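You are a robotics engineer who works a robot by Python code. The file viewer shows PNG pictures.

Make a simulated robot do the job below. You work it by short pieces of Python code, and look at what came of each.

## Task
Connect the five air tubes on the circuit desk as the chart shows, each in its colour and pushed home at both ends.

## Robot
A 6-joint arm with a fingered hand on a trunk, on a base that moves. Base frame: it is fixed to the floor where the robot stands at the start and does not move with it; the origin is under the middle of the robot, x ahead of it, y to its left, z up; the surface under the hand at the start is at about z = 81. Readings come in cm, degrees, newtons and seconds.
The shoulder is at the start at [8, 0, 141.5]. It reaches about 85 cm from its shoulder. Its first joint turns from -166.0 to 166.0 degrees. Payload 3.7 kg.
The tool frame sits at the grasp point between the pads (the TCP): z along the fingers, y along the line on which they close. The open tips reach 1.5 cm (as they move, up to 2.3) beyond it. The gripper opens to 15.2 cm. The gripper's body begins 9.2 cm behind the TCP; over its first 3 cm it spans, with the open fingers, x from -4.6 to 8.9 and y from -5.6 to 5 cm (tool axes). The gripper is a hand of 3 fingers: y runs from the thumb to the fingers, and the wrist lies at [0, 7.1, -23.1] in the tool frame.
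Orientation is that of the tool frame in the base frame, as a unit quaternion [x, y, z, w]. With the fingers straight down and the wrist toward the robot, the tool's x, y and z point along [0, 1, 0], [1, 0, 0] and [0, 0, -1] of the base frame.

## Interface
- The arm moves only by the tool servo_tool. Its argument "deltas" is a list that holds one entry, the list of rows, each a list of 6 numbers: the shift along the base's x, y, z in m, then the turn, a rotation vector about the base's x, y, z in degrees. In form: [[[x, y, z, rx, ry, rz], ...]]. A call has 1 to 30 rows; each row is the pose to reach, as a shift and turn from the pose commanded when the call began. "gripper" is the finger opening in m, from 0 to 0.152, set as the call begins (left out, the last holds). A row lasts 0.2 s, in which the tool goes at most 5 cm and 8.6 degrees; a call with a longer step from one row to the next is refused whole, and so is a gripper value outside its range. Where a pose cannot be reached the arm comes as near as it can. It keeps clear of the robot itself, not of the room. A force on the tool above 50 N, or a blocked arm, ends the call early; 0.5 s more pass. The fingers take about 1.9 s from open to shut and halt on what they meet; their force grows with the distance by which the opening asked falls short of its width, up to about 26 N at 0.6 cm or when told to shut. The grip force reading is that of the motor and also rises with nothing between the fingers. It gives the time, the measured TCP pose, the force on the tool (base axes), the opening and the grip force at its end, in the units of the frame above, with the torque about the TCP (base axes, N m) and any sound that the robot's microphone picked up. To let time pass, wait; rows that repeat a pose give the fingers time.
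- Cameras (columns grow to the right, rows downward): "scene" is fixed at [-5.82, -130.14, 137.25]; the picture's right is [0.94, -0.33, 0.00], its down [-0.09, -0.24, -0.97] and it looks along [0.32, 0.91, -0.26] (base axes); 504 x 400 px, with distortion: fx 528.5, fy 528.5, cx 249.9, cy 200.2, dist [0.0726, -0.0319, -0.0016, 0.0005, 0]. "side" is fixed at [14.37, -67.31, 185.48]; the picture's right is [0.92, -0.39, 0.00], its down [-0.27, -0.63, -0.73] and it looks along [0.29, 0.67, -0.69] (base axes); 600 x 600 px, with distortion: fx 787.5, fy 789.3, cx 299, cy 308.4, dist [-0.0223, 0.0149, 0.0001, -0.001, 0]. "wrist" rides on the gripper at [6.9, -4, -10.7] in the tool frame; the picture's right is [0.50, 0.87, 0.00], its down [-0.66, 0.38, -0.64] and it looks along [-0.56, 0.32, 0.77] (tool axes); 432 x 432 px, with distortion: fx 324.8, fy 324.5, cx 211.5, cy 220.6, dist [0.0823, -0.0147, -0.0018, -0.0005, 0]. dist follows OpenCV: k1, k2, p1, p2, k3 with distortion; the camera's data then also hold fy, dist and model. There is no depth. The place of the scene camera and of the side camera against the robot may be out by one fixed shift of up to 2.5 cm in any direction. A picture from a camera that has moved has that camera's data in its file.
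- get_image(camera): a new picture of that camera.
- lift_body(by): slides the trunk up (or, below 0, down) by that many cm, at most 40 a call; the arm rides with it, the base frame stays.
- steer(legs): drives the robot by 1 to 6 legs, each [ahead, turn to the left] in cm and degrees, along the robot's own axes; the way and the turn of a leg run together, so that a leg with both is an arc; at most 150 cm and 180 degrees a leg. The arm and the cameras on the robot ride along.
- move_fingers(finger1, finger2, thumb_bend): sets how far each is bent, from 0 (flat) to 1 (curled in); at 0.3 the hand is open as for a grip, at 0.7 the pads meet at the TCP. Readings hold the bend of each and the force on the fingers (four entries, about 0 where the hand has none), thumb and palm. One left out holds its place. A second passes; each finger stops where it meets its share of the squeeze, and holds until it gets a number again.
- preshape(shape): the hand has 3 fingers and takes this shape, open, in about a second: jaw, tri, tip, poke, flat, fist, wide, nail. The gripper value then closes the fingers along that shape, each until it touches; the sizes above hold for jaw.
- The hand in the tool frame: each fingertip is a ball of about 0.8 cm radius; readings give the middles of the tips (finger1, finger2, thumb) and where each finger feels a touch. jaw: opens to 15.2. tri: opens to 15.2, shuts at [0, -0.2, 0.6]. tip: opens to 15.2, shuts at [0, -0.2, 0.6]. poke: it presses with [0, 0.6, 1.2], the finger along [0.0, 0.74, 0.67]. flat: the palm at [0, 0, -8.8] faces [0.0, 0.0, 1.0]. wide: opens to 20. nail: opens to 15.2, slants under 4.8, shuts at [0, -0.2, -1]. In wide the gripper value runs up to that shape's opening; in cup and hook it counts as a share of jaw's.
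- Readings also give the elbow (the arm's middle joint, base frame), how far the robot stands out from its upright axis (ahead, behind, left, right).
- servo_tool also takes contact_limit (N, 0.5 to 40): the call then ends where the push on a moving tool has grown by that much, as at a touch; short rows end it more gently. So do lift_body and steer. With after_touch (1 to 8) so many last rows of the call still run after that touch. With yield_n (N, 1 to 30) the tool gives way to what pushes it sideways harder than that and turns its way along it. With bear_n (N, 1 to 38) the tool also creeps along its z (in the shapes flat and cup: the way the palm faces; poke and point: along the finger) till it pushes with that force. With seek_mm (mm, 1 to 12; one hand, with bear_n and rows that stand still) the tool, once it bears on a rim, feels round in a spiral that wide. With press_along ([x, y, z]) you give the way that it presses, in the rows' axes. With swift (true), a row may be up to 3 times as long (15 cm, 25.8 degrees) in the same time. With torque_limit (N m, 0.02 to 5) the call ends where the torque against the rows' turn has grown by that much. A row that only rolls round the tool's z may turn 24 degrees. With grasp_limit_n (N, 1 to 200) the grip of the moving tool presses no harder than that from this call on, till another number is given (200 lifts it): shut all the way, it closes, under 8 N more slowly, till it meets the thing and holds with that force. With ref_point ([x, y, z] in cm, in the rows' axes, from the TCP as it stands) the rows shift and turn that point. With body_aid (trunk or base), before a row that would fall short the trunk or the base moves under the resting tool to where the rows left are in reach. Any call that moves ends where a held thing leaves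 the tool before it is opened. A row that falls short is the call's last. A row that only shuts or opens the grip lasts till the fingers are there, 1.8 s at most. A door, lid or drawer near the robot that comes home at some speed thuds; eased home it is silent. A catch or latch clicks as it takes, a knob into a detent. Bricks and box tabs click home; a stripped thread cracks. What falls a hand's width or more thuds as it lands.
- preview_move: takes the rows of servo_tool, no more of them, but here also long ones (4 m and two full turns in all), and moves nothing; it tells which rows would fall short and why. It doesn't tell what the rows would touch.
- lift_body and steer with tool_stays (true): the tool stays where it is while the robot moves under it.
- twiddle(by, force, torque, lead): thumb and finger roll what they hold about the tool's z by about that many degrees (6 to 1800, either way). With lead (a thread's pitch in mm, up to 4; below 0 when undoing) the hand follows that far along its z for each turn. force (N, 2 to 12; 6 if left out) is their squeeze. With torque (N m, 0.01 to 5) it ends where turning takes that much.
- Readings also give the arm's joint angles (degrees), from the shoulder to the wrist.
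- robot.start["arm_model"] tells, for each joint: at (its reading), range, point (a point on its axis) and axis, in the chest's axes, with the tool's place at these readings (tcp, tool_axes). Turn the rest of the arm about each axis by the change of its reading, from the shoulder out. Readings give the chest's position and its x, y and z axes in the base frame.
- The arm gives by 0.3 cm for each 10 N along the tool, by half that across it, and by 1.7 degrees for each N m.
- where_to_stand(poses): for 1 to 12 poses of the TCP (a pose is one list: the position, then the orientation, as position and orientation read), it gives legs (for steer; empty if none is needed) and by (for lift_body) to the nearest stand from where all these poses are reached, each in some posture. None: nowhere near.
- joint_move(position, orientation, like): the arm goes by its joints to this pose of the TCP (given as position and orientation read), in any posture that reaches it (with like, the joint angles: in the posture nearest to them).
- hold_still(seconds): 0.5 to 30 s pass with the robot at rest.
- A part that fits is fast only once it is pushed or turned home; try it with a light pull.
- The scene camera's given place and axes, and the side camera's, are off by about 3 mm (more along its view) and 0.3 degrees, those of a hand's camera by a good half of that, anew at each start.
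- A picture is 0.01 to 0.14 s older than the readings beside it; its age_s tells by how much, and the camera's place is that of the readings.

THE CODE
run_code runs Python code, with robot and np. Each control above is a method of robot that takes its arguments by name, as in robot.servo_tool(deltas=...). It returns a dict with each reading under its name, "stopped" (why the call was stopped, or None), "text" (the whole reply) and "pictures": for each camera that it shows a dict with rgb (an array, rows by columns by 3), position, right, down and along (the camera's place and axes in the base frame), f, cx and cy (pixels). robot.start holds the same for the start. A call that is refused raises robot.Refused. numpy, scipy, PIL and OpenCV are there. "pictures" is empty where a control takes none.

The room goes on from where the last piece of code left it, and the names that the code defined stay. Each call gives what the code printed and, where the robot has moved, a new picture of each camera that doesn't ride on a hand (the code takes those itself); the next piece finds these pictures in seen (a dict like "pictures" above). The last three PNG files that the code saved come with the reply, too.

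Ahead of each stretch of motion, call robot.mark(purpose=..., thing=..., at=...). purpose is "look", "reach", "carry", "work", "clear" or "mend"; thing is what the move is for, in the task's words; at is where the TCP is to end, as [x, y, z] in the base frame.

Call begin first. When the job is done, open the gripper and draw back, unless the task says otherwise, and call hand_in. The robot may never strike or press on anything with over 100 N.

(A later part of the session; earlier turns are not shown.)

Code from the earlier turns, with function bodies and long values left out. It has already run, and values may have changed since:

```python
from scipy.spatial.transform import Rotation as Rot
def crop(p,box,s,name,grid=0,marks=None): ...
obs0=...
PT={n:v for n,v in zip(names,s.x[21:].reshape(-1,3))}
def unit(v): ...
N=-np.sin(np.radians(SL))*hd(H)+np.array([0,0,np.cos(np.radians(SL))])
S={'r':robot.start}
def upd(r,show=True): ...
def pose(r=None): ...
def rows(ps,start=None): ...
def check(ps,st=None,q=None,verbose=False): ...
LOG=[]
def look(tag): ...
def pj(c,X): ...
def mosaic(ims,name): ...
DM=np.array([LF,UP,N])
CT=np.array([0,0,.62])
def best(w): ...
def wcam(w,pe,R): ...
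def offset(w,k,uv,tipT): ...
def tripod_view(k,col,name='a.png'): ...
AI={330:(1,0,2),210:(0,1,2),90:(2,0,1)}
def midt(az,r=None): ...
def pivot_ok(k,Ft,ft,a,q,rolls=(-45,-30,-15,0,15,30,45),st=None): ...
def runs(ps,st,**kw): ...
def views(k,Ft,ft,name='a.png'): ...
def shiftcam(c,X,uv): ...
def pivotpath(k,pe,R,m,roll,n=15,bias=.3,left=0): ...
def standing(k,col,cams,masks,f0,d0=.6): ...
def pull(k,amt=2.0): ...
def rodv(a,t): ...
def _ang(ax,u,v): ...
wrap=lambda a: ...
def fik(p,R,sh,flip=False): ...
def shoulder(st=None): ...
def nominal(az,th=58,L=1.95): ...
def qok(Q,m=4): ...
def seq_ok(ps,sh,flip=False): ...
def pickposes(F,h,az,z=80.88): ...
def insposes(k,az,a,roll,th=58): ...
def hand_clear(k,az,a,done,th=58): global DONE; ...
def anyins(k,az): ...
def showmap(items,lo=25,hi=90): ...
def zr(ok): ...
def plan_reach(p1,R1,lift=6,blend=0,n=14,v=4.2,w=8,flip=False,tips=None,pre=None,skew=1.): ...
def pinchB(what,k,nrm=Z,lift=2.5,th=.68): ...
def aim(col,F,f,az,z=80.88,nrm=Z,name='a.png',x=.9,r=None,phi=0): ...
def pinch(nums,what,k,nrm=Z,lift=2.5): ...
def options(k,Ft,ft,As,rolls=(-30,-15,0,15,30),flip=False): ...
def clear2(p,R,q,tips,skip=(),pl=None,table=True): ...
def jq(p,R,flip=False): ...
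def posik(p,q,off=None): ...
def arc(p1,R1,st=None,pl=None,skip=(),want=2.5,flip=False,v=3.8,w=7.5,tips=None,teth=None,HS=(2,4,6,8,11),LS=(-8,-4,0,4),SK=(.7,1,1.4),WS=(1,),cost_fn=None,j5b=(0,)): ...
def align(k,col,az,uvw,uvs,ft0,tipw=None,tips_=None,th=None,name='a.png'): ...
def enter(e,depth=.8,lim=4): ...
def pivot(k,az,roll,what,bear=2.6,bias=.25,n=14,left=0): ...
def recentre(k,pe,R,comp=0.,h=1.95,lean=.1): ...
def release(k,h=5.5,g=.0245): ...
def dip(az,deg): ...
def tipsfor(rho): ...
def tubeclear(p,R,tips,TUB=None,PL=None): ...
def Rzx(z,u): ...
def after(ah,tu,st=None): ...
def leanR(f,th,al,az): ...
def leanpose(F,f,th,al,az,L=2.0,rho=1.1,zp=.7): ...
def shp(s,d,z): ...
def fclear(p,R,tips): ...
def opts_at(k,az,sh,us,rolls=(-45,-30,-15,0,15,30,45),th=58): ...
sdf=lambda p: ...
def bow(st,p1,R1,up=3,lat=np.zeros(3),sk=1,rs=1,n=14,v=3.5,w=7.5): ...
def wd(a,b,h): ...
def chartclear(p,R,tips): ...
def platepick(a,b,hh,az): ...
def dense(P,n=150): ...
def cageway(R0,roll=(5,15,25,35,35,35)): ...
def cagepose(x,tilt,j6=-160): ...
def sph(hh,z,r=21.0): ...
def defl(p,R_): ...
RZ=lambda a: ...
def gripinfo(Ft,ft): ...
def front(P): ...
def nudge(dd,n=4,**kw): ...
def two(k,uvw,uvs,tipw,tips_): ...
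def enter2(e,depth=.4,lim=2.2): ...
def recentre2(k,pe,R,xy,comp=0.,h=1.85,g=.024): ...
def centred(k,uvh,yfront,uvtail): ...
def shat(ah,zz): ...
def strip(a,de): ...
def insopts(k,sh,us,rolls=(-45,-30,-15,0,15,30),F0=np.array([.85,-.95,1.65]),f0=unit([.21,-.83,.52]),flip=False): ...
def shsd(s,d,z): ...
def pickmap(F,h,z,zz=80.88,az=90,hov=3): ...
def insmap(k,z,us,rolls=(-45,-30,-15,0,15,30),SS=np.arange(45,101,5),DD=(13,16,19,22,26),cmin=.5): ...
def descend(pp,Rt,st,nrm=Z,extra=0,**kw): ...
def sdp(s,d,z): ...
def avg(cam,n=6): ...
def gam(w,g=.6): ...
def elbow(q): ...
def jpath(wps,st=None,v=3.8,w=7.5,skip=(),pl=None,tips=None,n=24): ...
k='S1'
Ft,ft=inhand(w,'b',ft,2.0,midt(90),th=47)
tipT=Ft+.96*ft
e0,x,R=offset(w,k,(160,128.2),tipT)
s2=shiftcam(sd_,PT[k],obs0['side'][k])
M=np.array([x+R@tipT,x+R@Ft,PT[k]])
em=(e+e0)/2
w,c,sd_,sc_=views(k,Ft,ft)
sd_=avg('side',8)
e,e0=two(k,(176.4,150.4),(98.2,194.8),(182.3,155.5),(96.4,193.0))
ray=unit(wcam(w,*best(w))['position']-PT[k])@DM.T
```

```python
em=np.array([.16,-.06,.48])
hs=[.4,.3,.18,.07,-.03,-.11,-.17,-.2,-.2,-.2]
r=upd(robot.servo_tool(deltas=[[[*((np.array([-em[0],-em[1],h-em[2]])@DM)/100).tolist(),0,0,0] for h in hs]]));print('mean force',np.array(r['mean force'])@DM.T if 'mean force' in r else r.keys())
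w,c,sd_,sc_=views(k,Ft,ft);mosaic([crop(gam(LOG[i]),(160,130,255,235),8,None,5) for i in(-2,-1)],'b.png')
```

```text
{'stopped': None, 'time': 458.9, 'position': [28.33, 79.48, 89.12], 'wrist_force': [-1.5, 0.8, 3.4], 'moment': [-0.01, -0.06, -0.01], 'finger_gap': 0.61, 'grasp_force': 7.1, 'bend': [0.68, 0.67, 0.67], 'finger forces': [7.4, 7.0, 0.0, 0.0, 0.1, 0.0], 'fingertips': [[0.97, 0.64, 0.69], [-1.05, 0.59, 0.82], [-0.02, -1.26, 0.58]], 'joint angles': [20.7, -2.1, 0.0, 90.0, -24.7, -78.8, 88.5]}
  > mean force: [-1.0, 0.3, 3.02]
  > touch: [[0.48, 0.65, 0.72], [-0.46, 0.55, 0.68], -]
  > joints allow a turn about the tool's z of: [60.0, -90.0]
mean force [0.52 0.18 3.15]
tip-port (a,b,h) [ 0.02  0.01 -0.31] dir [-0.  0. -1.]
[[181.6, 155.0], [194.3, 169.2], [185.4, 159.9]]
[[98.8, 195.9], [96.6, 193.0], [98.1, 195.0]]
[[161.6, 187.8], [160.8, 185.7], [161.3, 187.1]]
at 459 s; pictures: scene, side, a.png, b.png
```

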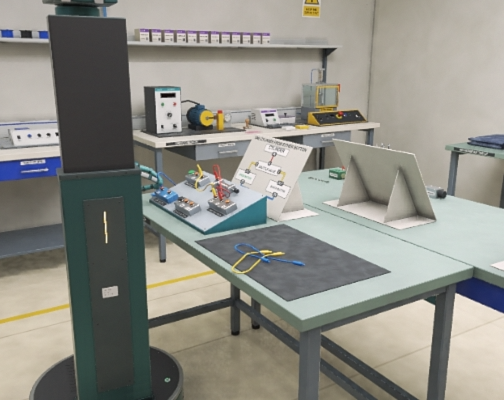

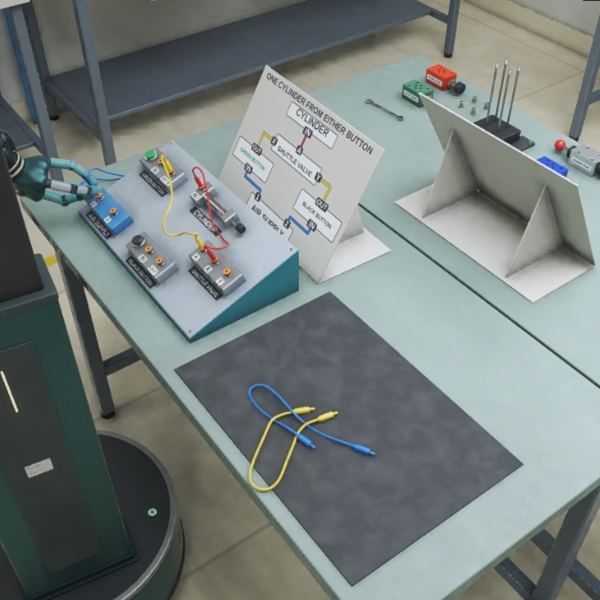

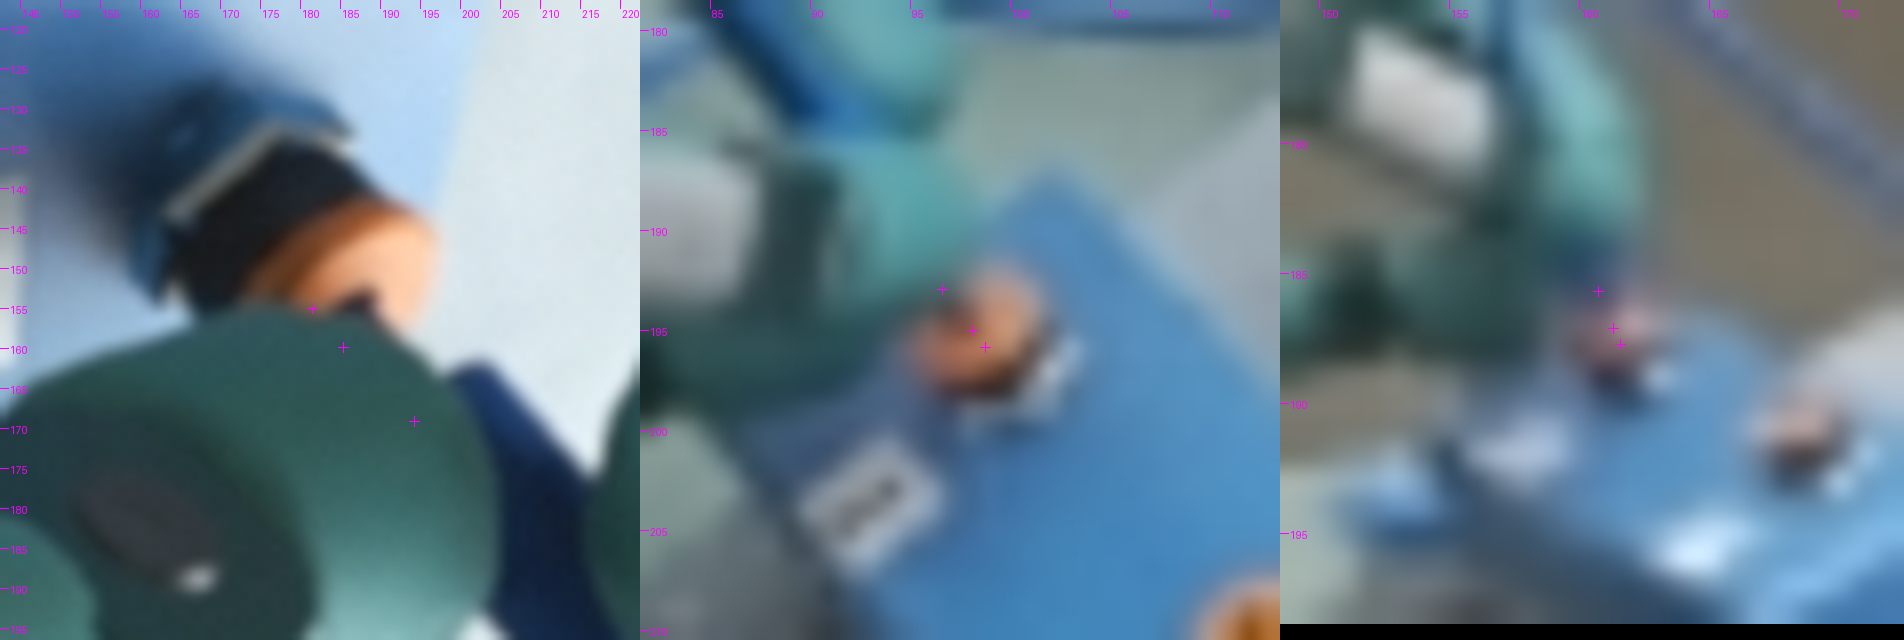

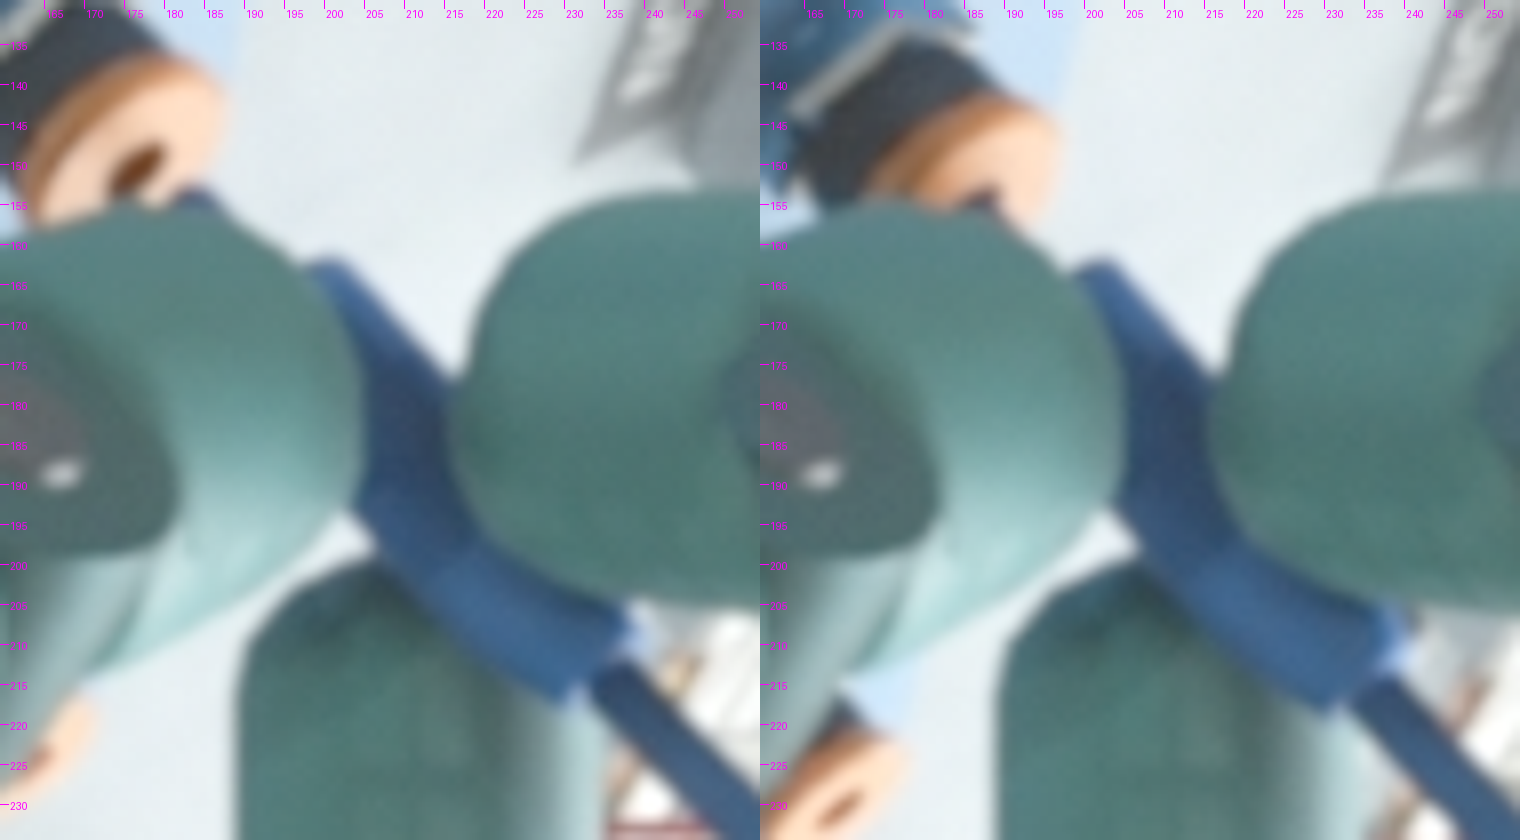

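```python
L=[(.0,.0,.1),(.03,.06,.14),(.06,.11,.12),(.06,.11,.04),(.06,.11,-.03),(.06,.11,-.06),(.06,.11,-.06),(.06,.11,-.06)]
r=upd(robot.servo_tool(deltas=[[[*((np.array(x_)@DM)/100).tolist(),0,0,0] for x_ in L]]));print('mean force',np.array(r['mean force'])@DM.T)
w=look('at S1');mosaic([crop(gam(LOG[i]),(160,130,255,235),8,None,5) for i in(-2,-1)],'b.png')
```

```text
{'stopped': None, 'time': 460.7, 'position': [28.4, 79.65, 89.1], 'wrist_force': [-1.4, 0.0, 2.5], 'moment': [-0.02, -0.02, 0.0], 'finger_gap': 0.59, 'grasp_force': 6.3, 'bend': [0.68, 0.67, 0.67], 'finger forces': [6.9, 6.9, 0.1, 0.0, 0.4, 0.0], 'fingertips': [[0.97, 0.64, 0.69], [-1.1, 0.65, 0.82], [-0.02, -1.26, 0.58]], 'joint angles': [20.8, -1.8, 0.0, 89.9, -24.6, -79.0, 88.4]}
  > mean force: [-1.1, -0.41, 2.72]
  > touch: [[0.51, 0.59, 0.69], [-0.54, 0.55, 0.65], -]
  > joints allow a turn about the tool's z of: [60.0, -90.0]
mean force [-0.15 -0.16  2.95]
at 461 s; pictures: scene, side, b.png
```

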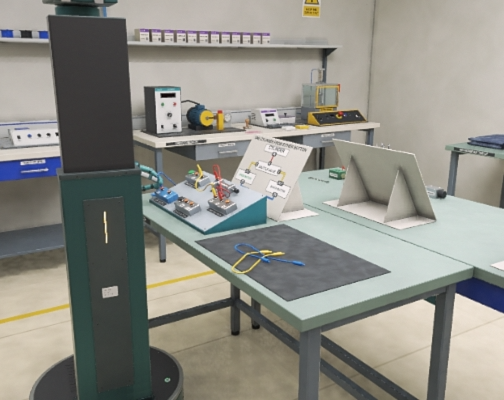

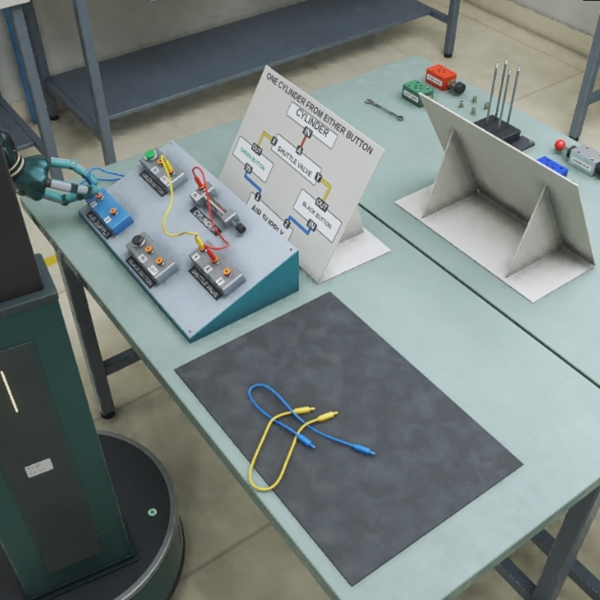

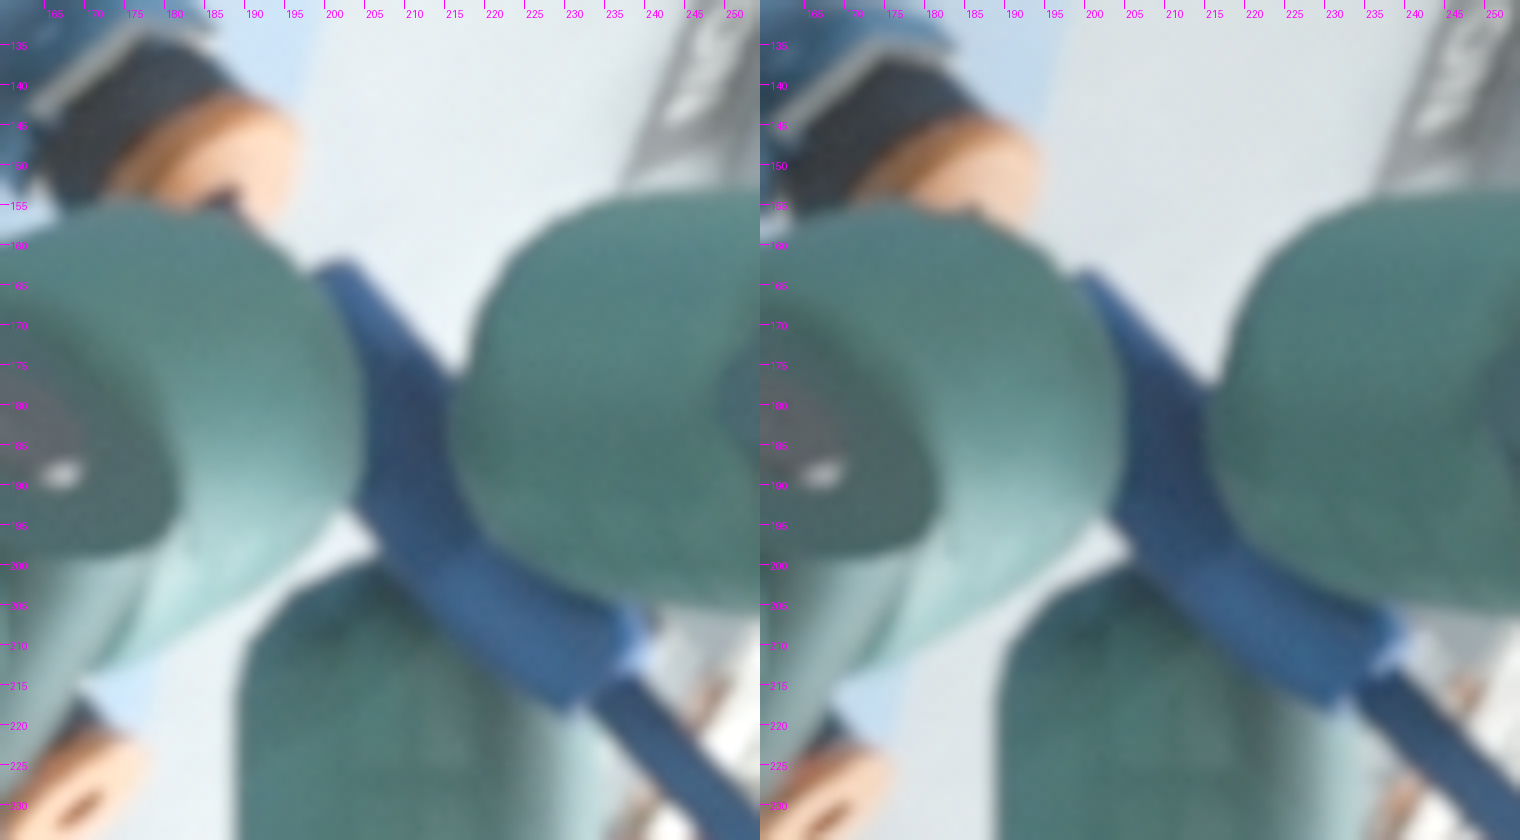

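```python
mosaic([crop(gam(LOG[i],.7),(170,125,220,175),12,None,5) for i in(158,159,160)],'a.png')
i1=[i for i,w_ in enumerate(LOG) if w_['tag']=='tripod S1'];print(i1)
mosaic([crop(gam(LOG[i],.7),(190,145,240,195),12,None,5) for i in(161,162,i1[4])],'b.png')
```

```text
[185, 186, 187, 188, 189, 190, 191]
at 461 s; pictures: a.png, b.png
```

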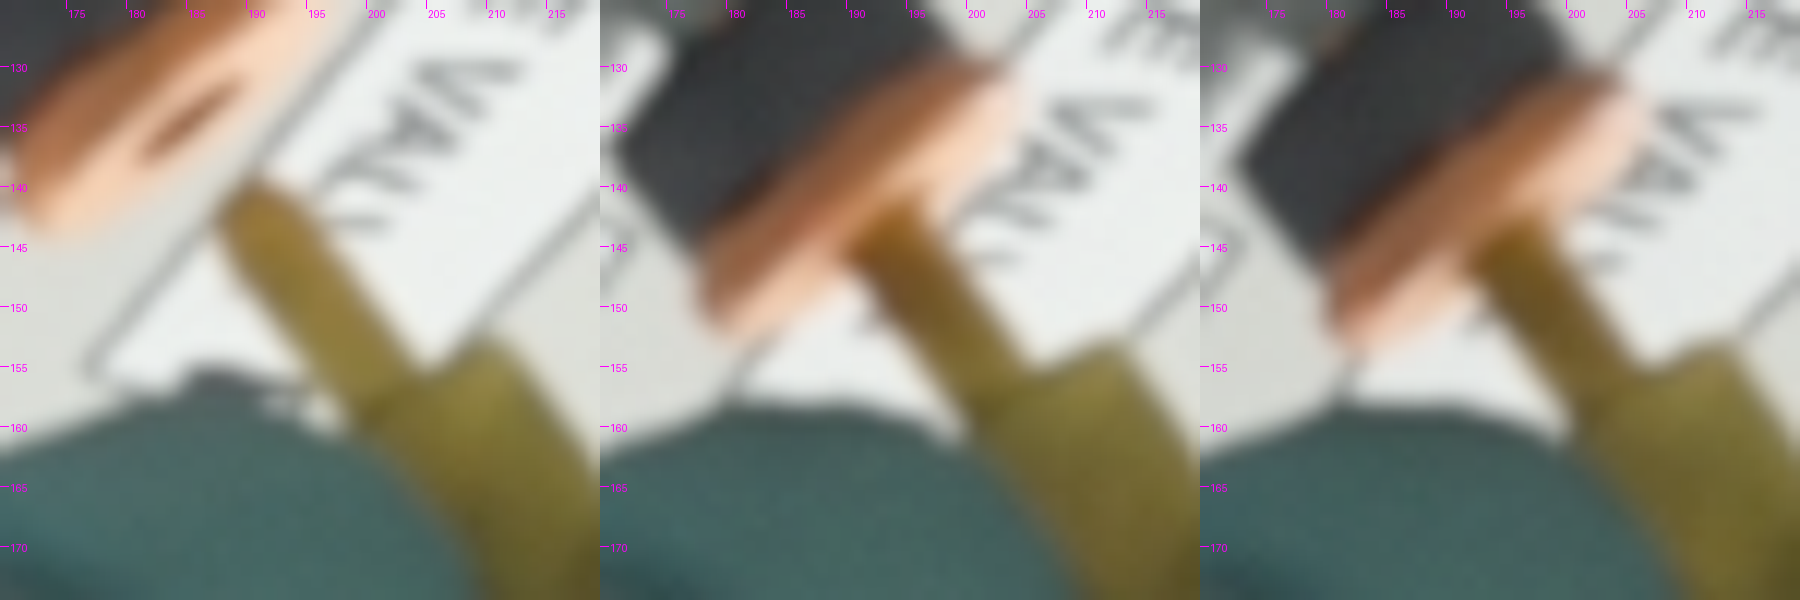

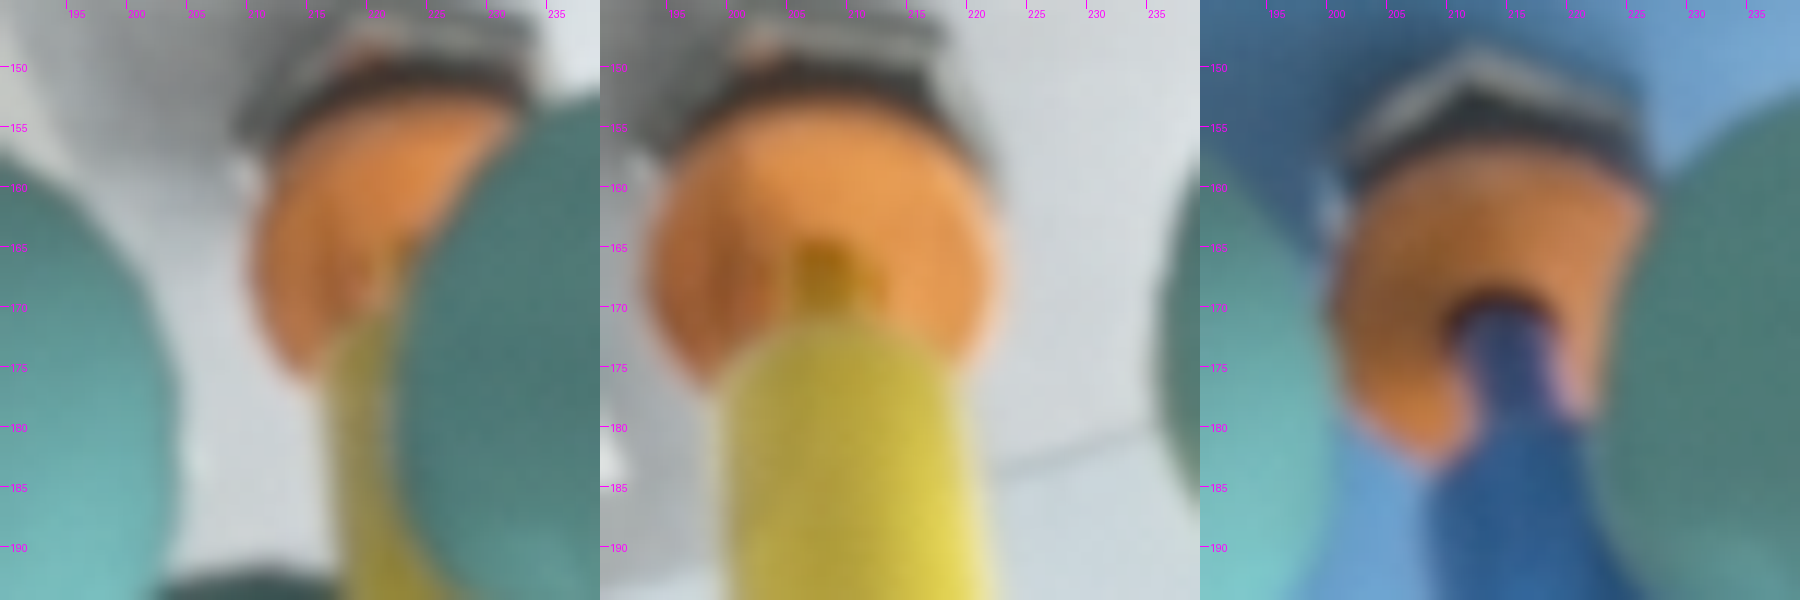

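```python
L=[(0,0,h) for h in(-.04,-.08,-.12,-.15,-.15,-.15,-.15)]
r=upd(robot.servo_tool(deltas=[[[*((np.array(x_)@DM)/100).tolist(),0,0,0] for x_ in L]]));print('mean force',np.array(r['mean force'])@DM.T)
w=look('at S1');mosaic([crop(gam(LOG[i]),(160,130,255,235),8,None,5) for i in(-2,-1)],'b.png')
```

```text
{'stopped': None, 'time': 462.2, 'position': [28.34, 79.69, 89.1], 'wrist_force': [-1.8, -0.7, 4.1], 'moment': [0.01, -0.1, 0.01], 'finger_gap': 0.59, 'grasp_force': 7.2, 'bend': [0.68, 0.67, 0.67], 'finger forces': [6.7, 6.9, 0.0, 0.0, 0.1, 0.0], 'fingertips': [[0.97, 0.64, 0.69], [-1.1, 0.65, 0.82], [-0.02, -1.26, 0.58]], 'joint angles': [20.7, -1.8, 0.0, 89.5, -24.8, -78.6, 88.6]}
  > mean force: [-1.25, -0.43, 4.15]
  > touch: [[0.56, 0.62, 0.74], [-0.5, 0.62, 0.71], -]
  > joints allow a turn about the tool's z of: [60.0, -100.0]
mean force [-0.14  0.18  4.35]
at 462 s; pictures: scene, side, b.png
```

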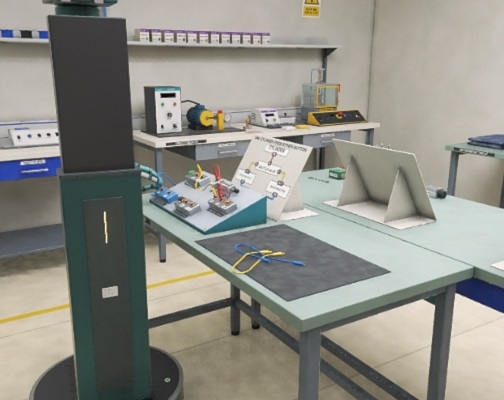

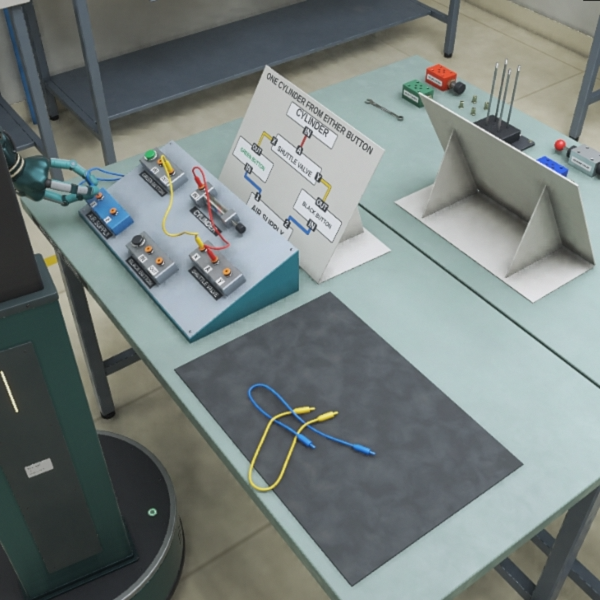

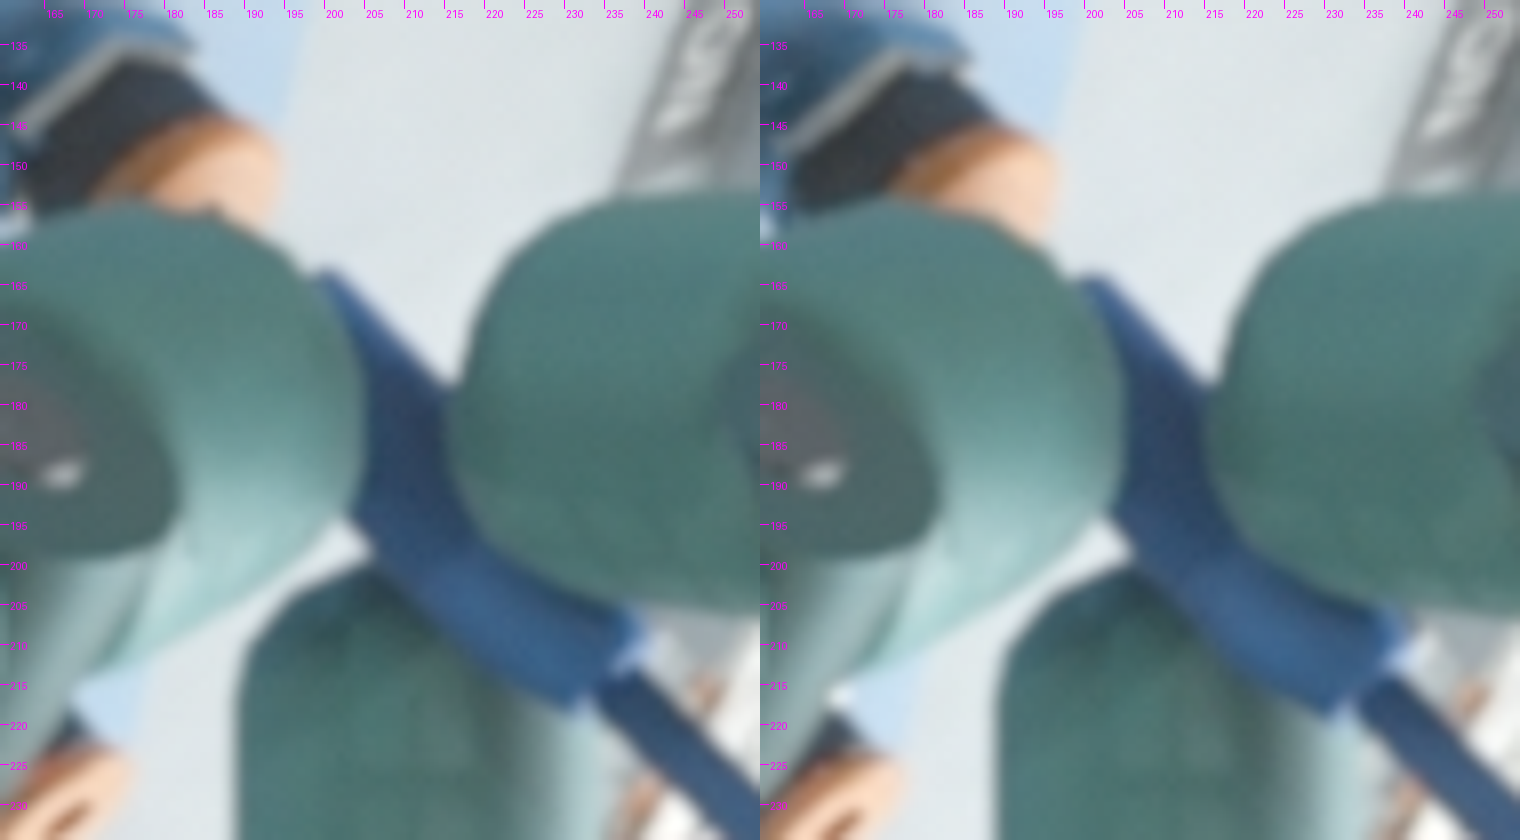

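```python
L=[(0,0,h) for h in(-.04,-.08,-.12,-.15,-.15,-.15,-.15)]
r=upd(robot.servo_tool(deltas=[[[*((np.array(x_)@DM)/100).tolist(),0,0,0] for x_ in L]]));print('mean force',np.array(r['mean force'])@DM.T)
w=look('at S1');mosaic([crop(gam(LOG[i]),(160,130,255,235),8,None,5) for i in(-2,-1)],'b.png')
```

```text
{'stopped': None, 'time': 463.7, 'position': [28.23, 79.59, 88.98], 'wrist_force': [-2.3, -0.2, 5.5], 'moment': [-0.01, -0.06, 0.01], 'finger_gap': 0.58, 'grasp_force': 6.9, 'bend': [0.68, 0.67, 0.67], 'finger forces': [6.9, 6.9, 0.1, 0.0, 0.2, 0.1], 'fingertips': [[0.97, 0.64, 0.69], [-1.1, 0.65, 0.82], [-0.02, -1.26, 0.58]], 'joint angles': [20.8, -1.8, 0.0, 89.2, -24.8, -78.3, 88.7]}
  > mean force: [-1.71, -0.9, 5.72]
  > touch: [[0.54, 0.68, 0.64], [-0.5, 0.63, 0.6], -]
  > joints allow a turn about the tool's z of: [60.0, -280.0]
mean force [-0.49  0.2   6.01]
at 464 s; pictures: scene, side, b.png
```

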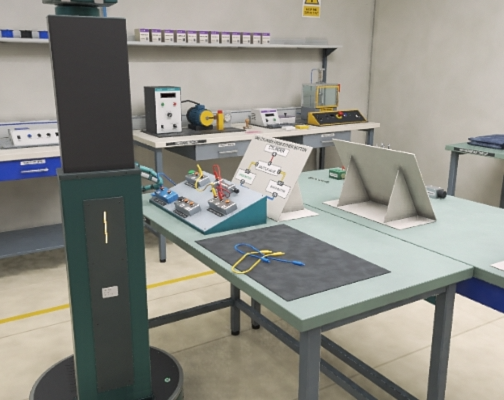

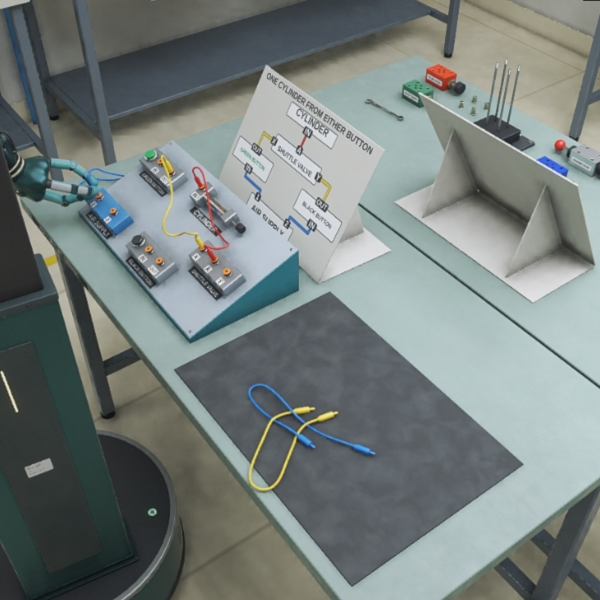

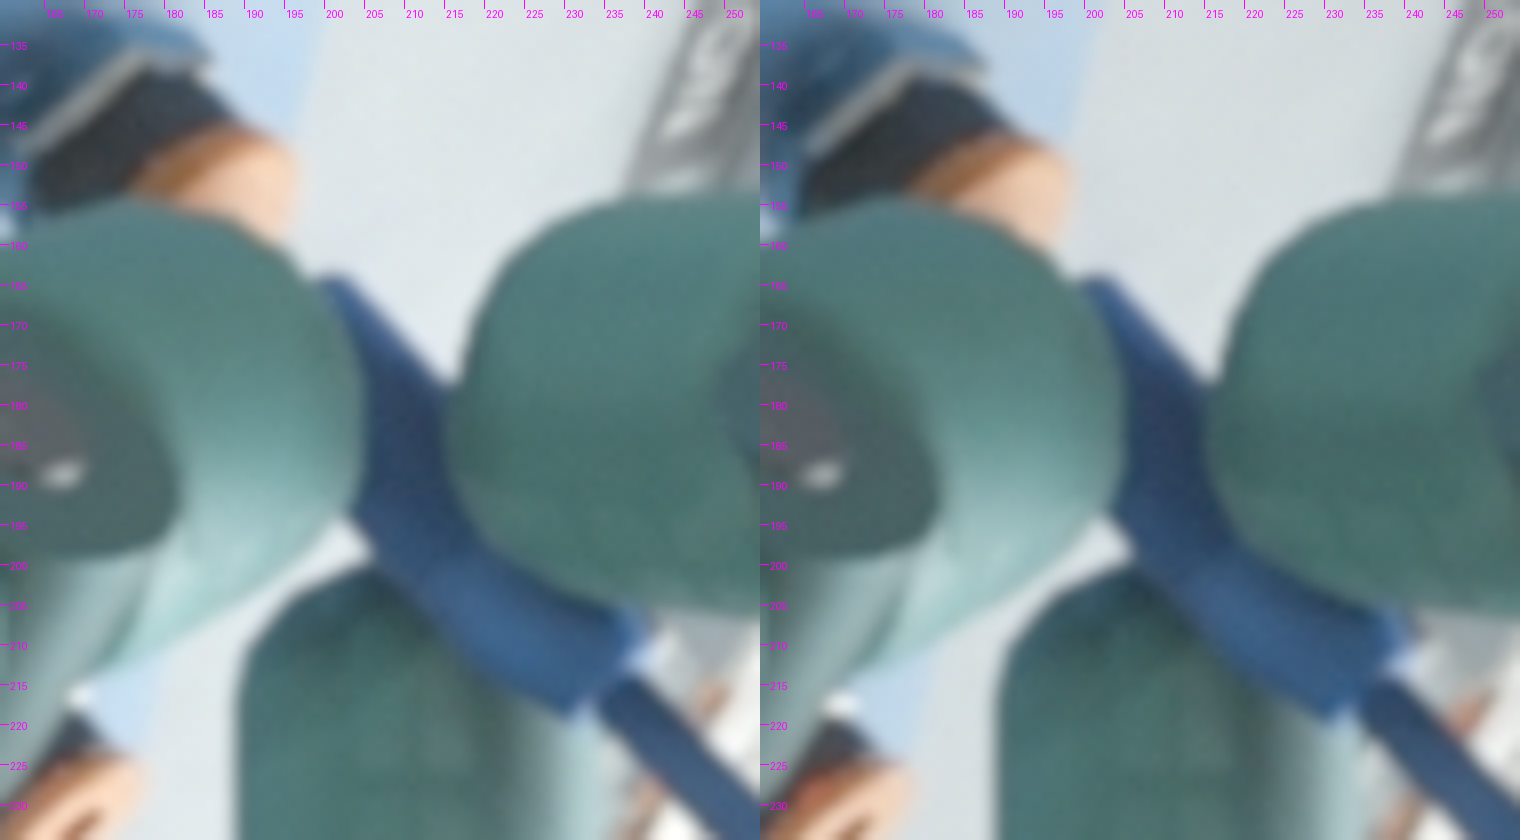

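```python
L=[(0,0,h) for h in(-.05,-.1,-.14,-.14,-.14)]
r=upd(robot.servo_tool(deltas=[[[*((np.array(x_)@DM)/100).tolist(),0,0,0] for x_ in L]]));print('mean force',np.array(r['mean force'])@DM.T)
w=look('at S1');mosaic([crop(gam(LOG[i]),(160,130,255,235),8,None,5) for i in(-2,-1)],'b.png')
pe,R=best(w);m=midt(90)
for ro in(-40,-30,-20,-10):
    ps=pivotpath(k,pe,R,m,ro,n=14,bias=0);wv,Q=check(ps);print(ro,ps[-1][1][:,1]@DM.T)
```

```text
{'stopped': None, 'time': 464.8, 'position': [28.25, 79.62, 88.93], 'wrist_force': [-2.4, -1.1, 5.5], 'moment': [-0.01, -0.05, 0.0], 'finger_gap': 0.58, 'grasp_force': 7.1, 'bend': [0.68, 0.67, 0.67], 'finger forces': [6.6, 6.8, 0.0, 0.1, 0.1, 0.1], 'fingertips': [[0.97, 0.64, 0.69], [-1.1, 0.65, 0.82], [-0.02, -1.26, 0.58]], 'joint angles': [20.8, -1.6, 0.0, 89.0, -24.9, -78.2, 88.7]}
  > mean force: [-2.14, -0.92, 6.03]
  > touch: [[0.45, 0.59, 0.74], [-0.46, 0.61, 0.68], -]
  > joints allow a turn about the tool's z of: [60.0, -280.0]
mean force [-0.42 -0.09  6.45]
rows 14 worst 0.0 maxstep 5.0 min [ 21.  -2.  89. -25. -88.  87.] max [ 55.   1. 104.  31. -78.  89.] end [ 55.   0. 104.  31. -86.  87.]
-40 [-0.9   0.43  0.  ]
rows 14 worst 0.0 maxstep 5.0 min [ 21.  -2.  89. -25. -93.  80.] max [ 54.   2. 102.  31. -78.  89.] end [ 54.   2. 102.  31. -93.  80.]
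-30 [-0.81  0.58  0.  ]
rows 14 worst 0.0 maxstep 4.0 min [ 21.  -2.  89. -25. -99.  73.] max [ 54.   4. 102.  29. -78.  89.] end [ 54.   4. 101.  29. -99.  73.]
-20 [-0.7   0.71  0.  ]
rows 14 worst 0.0 maxstep 4.0 min [  21.   -2.   89.  -25. -105.   65.] max [ 53.   5. 102.  27. -78.  89.] end [  53.    5.   99.   27. -105.   65.]
-10 [-0.57  0.82  0.  ]
at 465 s; pictures: scene, side, b.png
```

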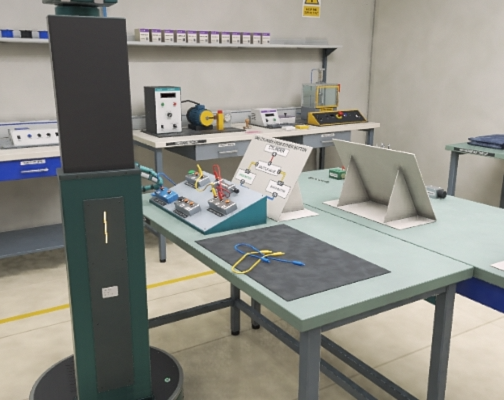

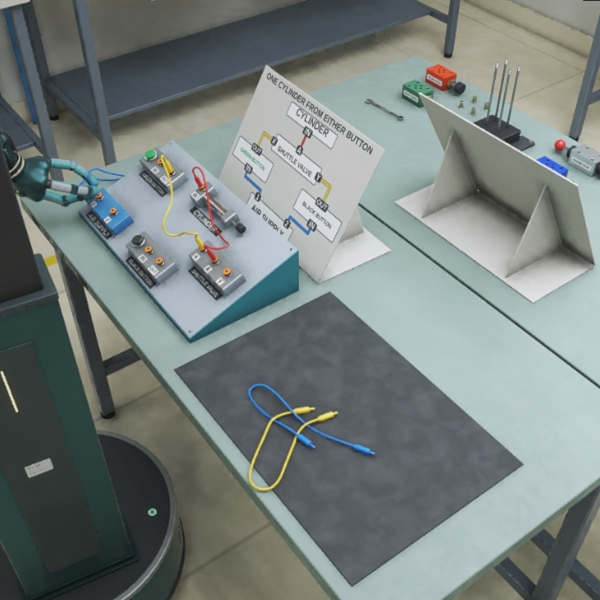

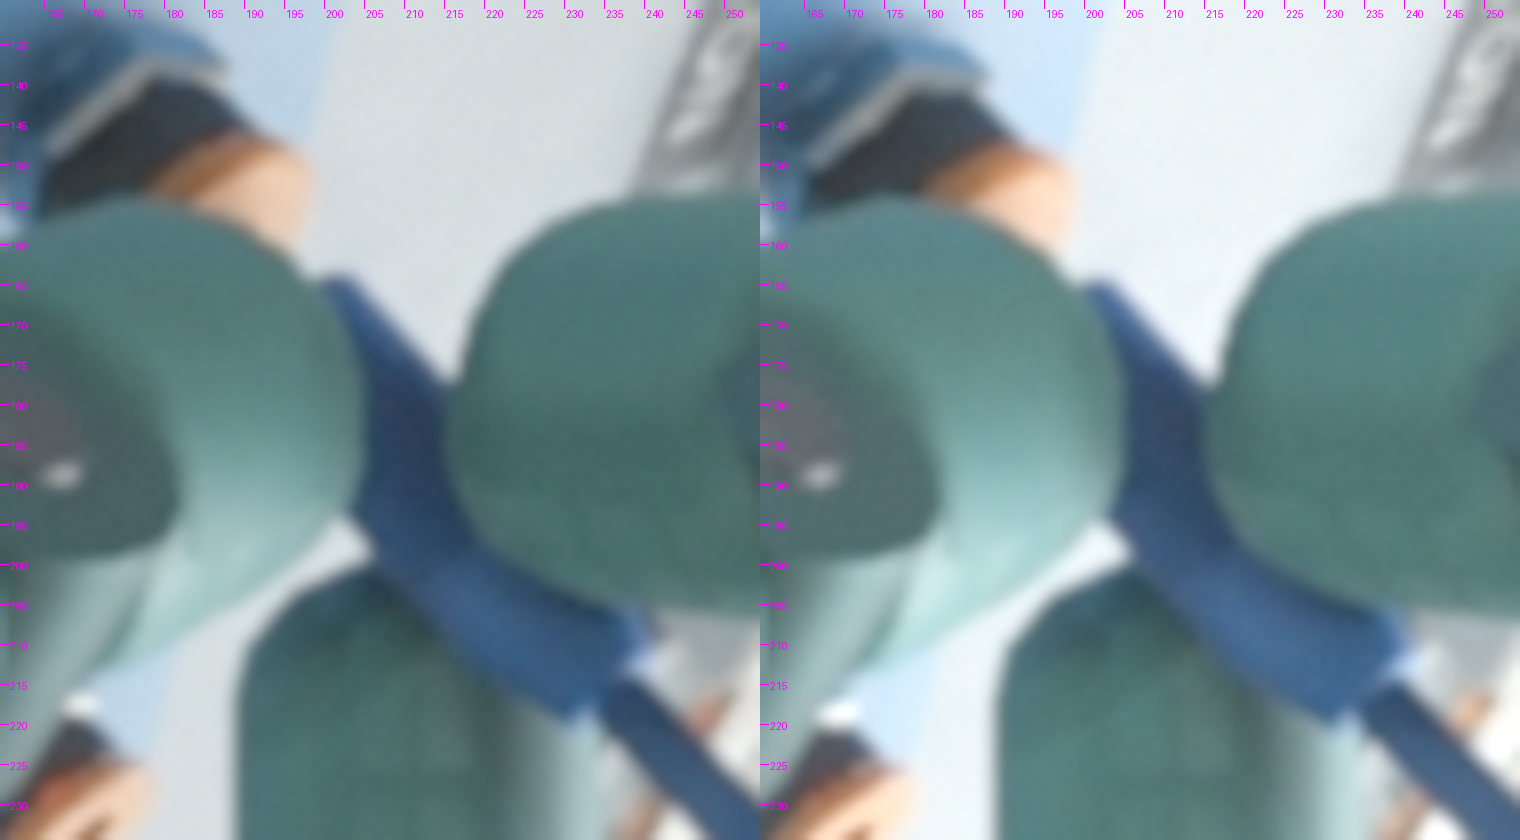

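```python
def pivot2(k,az,roll,what,bear=1.6,rise=.22,n=14,off=np.zeros(3)):
    w=LOG[-1];m=(np.array(S['r']['fingertips'])[AI[az][1]]+np.array(S['r']['fingertips'])[AI[az][2]])/2*.5+midt(az)*.5;pe,R=best(w);print('pinch-port',(pe+R@m-PT[k])@DM.T,m)
    v=np.cross(R[:,2],-N);th=np.arccos(R[:,2]@-N);c0=pe+R@m;wts=np.ones(n);wts[0]=wts[-1]=.35;wts[1]=wts[-2]=.7;ps=[(pe+rise*N,R)]
    for t in np.cumsum(wts)/wts.sum():
        Rr=Rot.from_rotvec(np.radians(roll)*t*N).as_matrix()@Rot.from_rotvec(unit(v)*th*t).as_matrix()@R;ps.append((c0+rise*N+off*t-Rr@m,Rr))
    wv,Q=check(ps);print(sorted(clear2(p,Rr,q,S['r']['fingertips'],[k]) for (p,Rr),q in zip(ps,Q[1:]))[:2]);assert wv<.1
    robot.mark(purpose='work',thing=what,at=ps[-1][0].tolist())
    r=upd(robot.servo_tool(deltas=[rows(ps,(pe,R))],bear_n=bear,press_along=(-N).tolist()));print('force',np.array(r['wrist_force'])@DM.T)
    w,c,pe,R=tripod_view(k,None);print('port axis in tool',R.T@(PT[k]-pe));return w,c,pe,R
w,c,pe,R=pivot2(k,90,-20,'first blue plug into AIR SUPPLY 1',bear=2.0,rise=.15)
crop(gam(w,.7),(180,145,270,245),8,'b.png',5)
```

```text
pinch-port [ 0.18 -0.02  2.51] [-0.04  0.62  0.73]
rows 15 worst 0.0 maxstep 4.0 min [  20.   -2.   89.  -25. -100.   73.] max [ 54.   4. 102.  29. -78.  89.] end [  54.    4.  101.   29. -100.   73.]
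[(np.float64(1.1619603694050122), 'box0'), (np.float64(1.1954477394252445), 'box0')]
{'stopped': None, 'time': 468.1, 'position': [28.66, 79.55, 89.4], 'wrist_force': [0.6, -1.0, 3.4], 'moment': [-0.03, -0.05, -0.02], 'finger_gap': 0.45, 'grasp_force': 8.4, 'bend': [0.69, 0.66, 0.67], 'finger forces': [7.6, 7.5, 0.0, 0.1, 0.1, 0.0], 'fingertips': [[0.91, 0.53, 0.68], [-1.18, 0.67, 0.89], [-0.02, -1.26, 0.58]], 'joint angles': [54.1, 4.0, 0.0, 100.2, 28.9, -99.7, 72.5]}
  > touch: [[0.3, 0.58, 0.57], [-0.72, 0.58, 0.8], -]
  > joints allow a turn about the tool's z of: [90.0, -30.0]
force [-1.11  1.5   3.07]
centre-port [ 0.48 -0.33  2.29] z [-0. -0. -1.]
port axis in tool [-0.11  0.57  2.91]
at 468 s; pictures: scene, side, a.png, b.png
```

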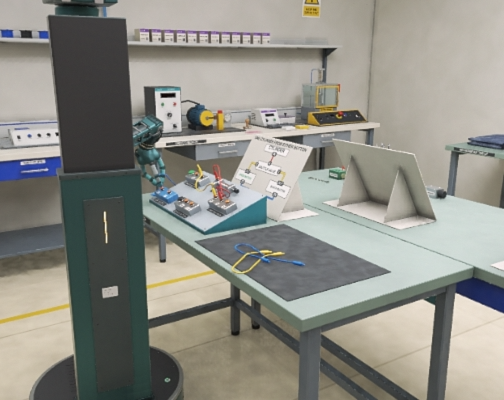

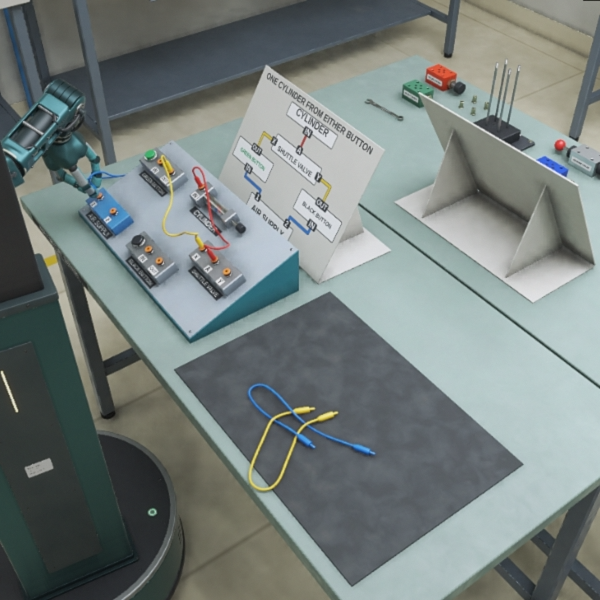

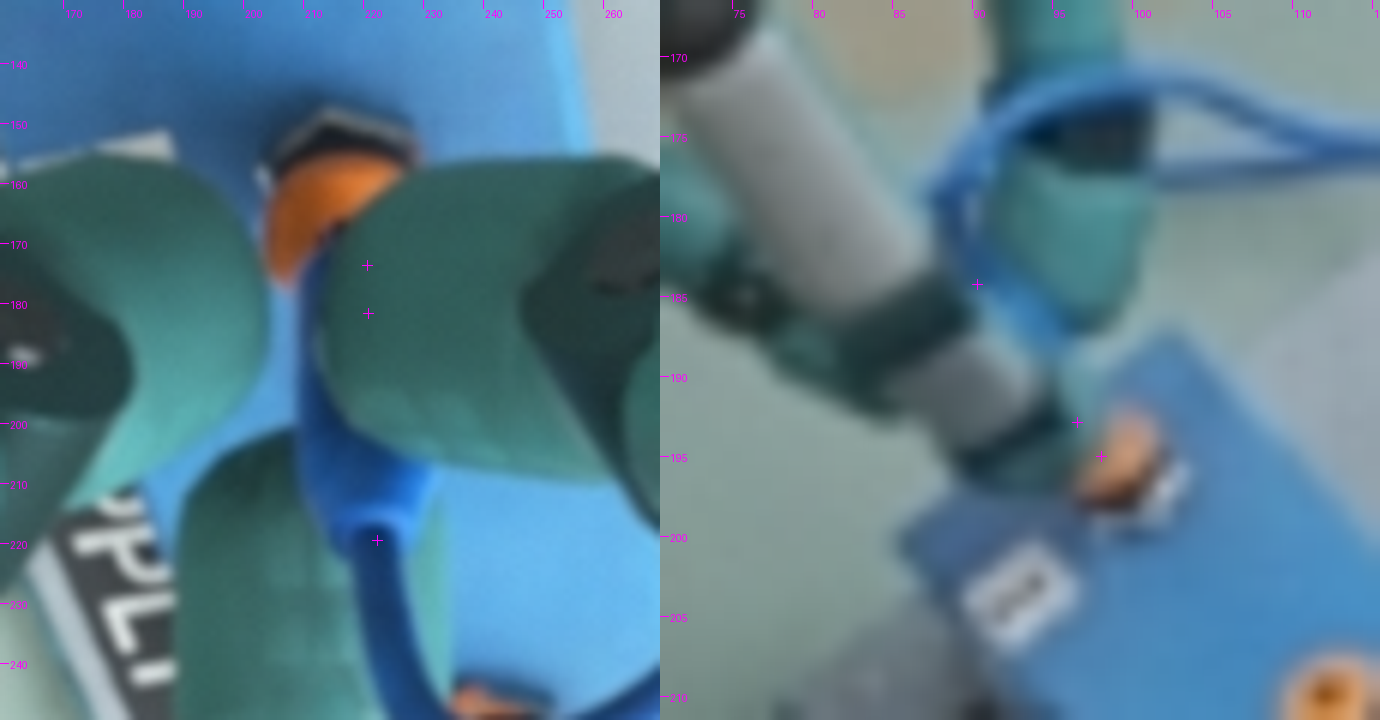

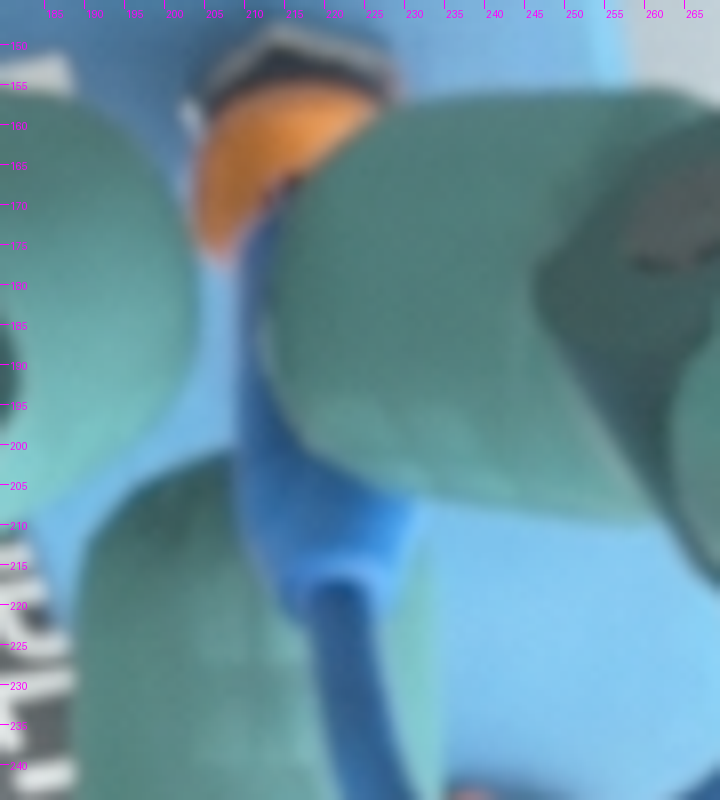

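```python
e_,x,R=offset(w,k,(216.7,169.5),np.zeros(3));a=R.T@(PT[k]-x);print('port in tool',a)
def recentre3(k,x,R,xy,comp=.1,h=1.9,g=.022):
    d=R@np.array([xy[0],xy[1],0]);d-=(d@N)*N;d=d+N*(h-(x+R@CT-PT[k])@N)
    L=[.6*comp*N,comp*N]+[comp*N+d*t for t in(.25,.7,1,1)]
    r=upd(robot.servo_tool(deltas=[[[*(v/100).tolist(),0,0,0] for v in L]],gripper=g))
    w,c,pe,R=tripod_view(k,None);crop(gam(w,.7),(175,145,255,245),8,'b.png',5);return w,c,pe,R
w,c,pe,R=recentre3(k,x,R,(a[0],a[1]),comp=.08)
```

```text
tip-port [ 0.27 -0.18  3.01] (readings only [ 0.48 -0.33  2.91] )
port in tool [-0.05  0.32  3.01]
{'stopped': None, 'time': 469.8, 'position': [29.05, 79.54, 89.19], 'wrist_force': [0.2, 0.3, 0.5], 'moment': [-0.01, -0.01, 0.02], 'finger_gap': 2.38, 'grasp_force': 0.1, 'bend': [0.64, 0.64, 0.64], 'finger forces': [0.0, 0.1, 0.1, 0.0, 0.1, 0.0], 'fingertips': [[1.66, 0.93, 0.51], [-1.7, 1.04, 0.58], [0.05, -1.91, 0.65]], 'joint angles': [54.9, 4.0, 0.0, 99.2, 29.1, -98.9, 71.2]}
  > joints allow a turn about the tool's z of: [90.0, -30.0]
centre-port [ 0.36 -0.12  1.92] z [ 0.  0. -1.]
at 470 s; pictures: scene, side, a.png, b.png
```

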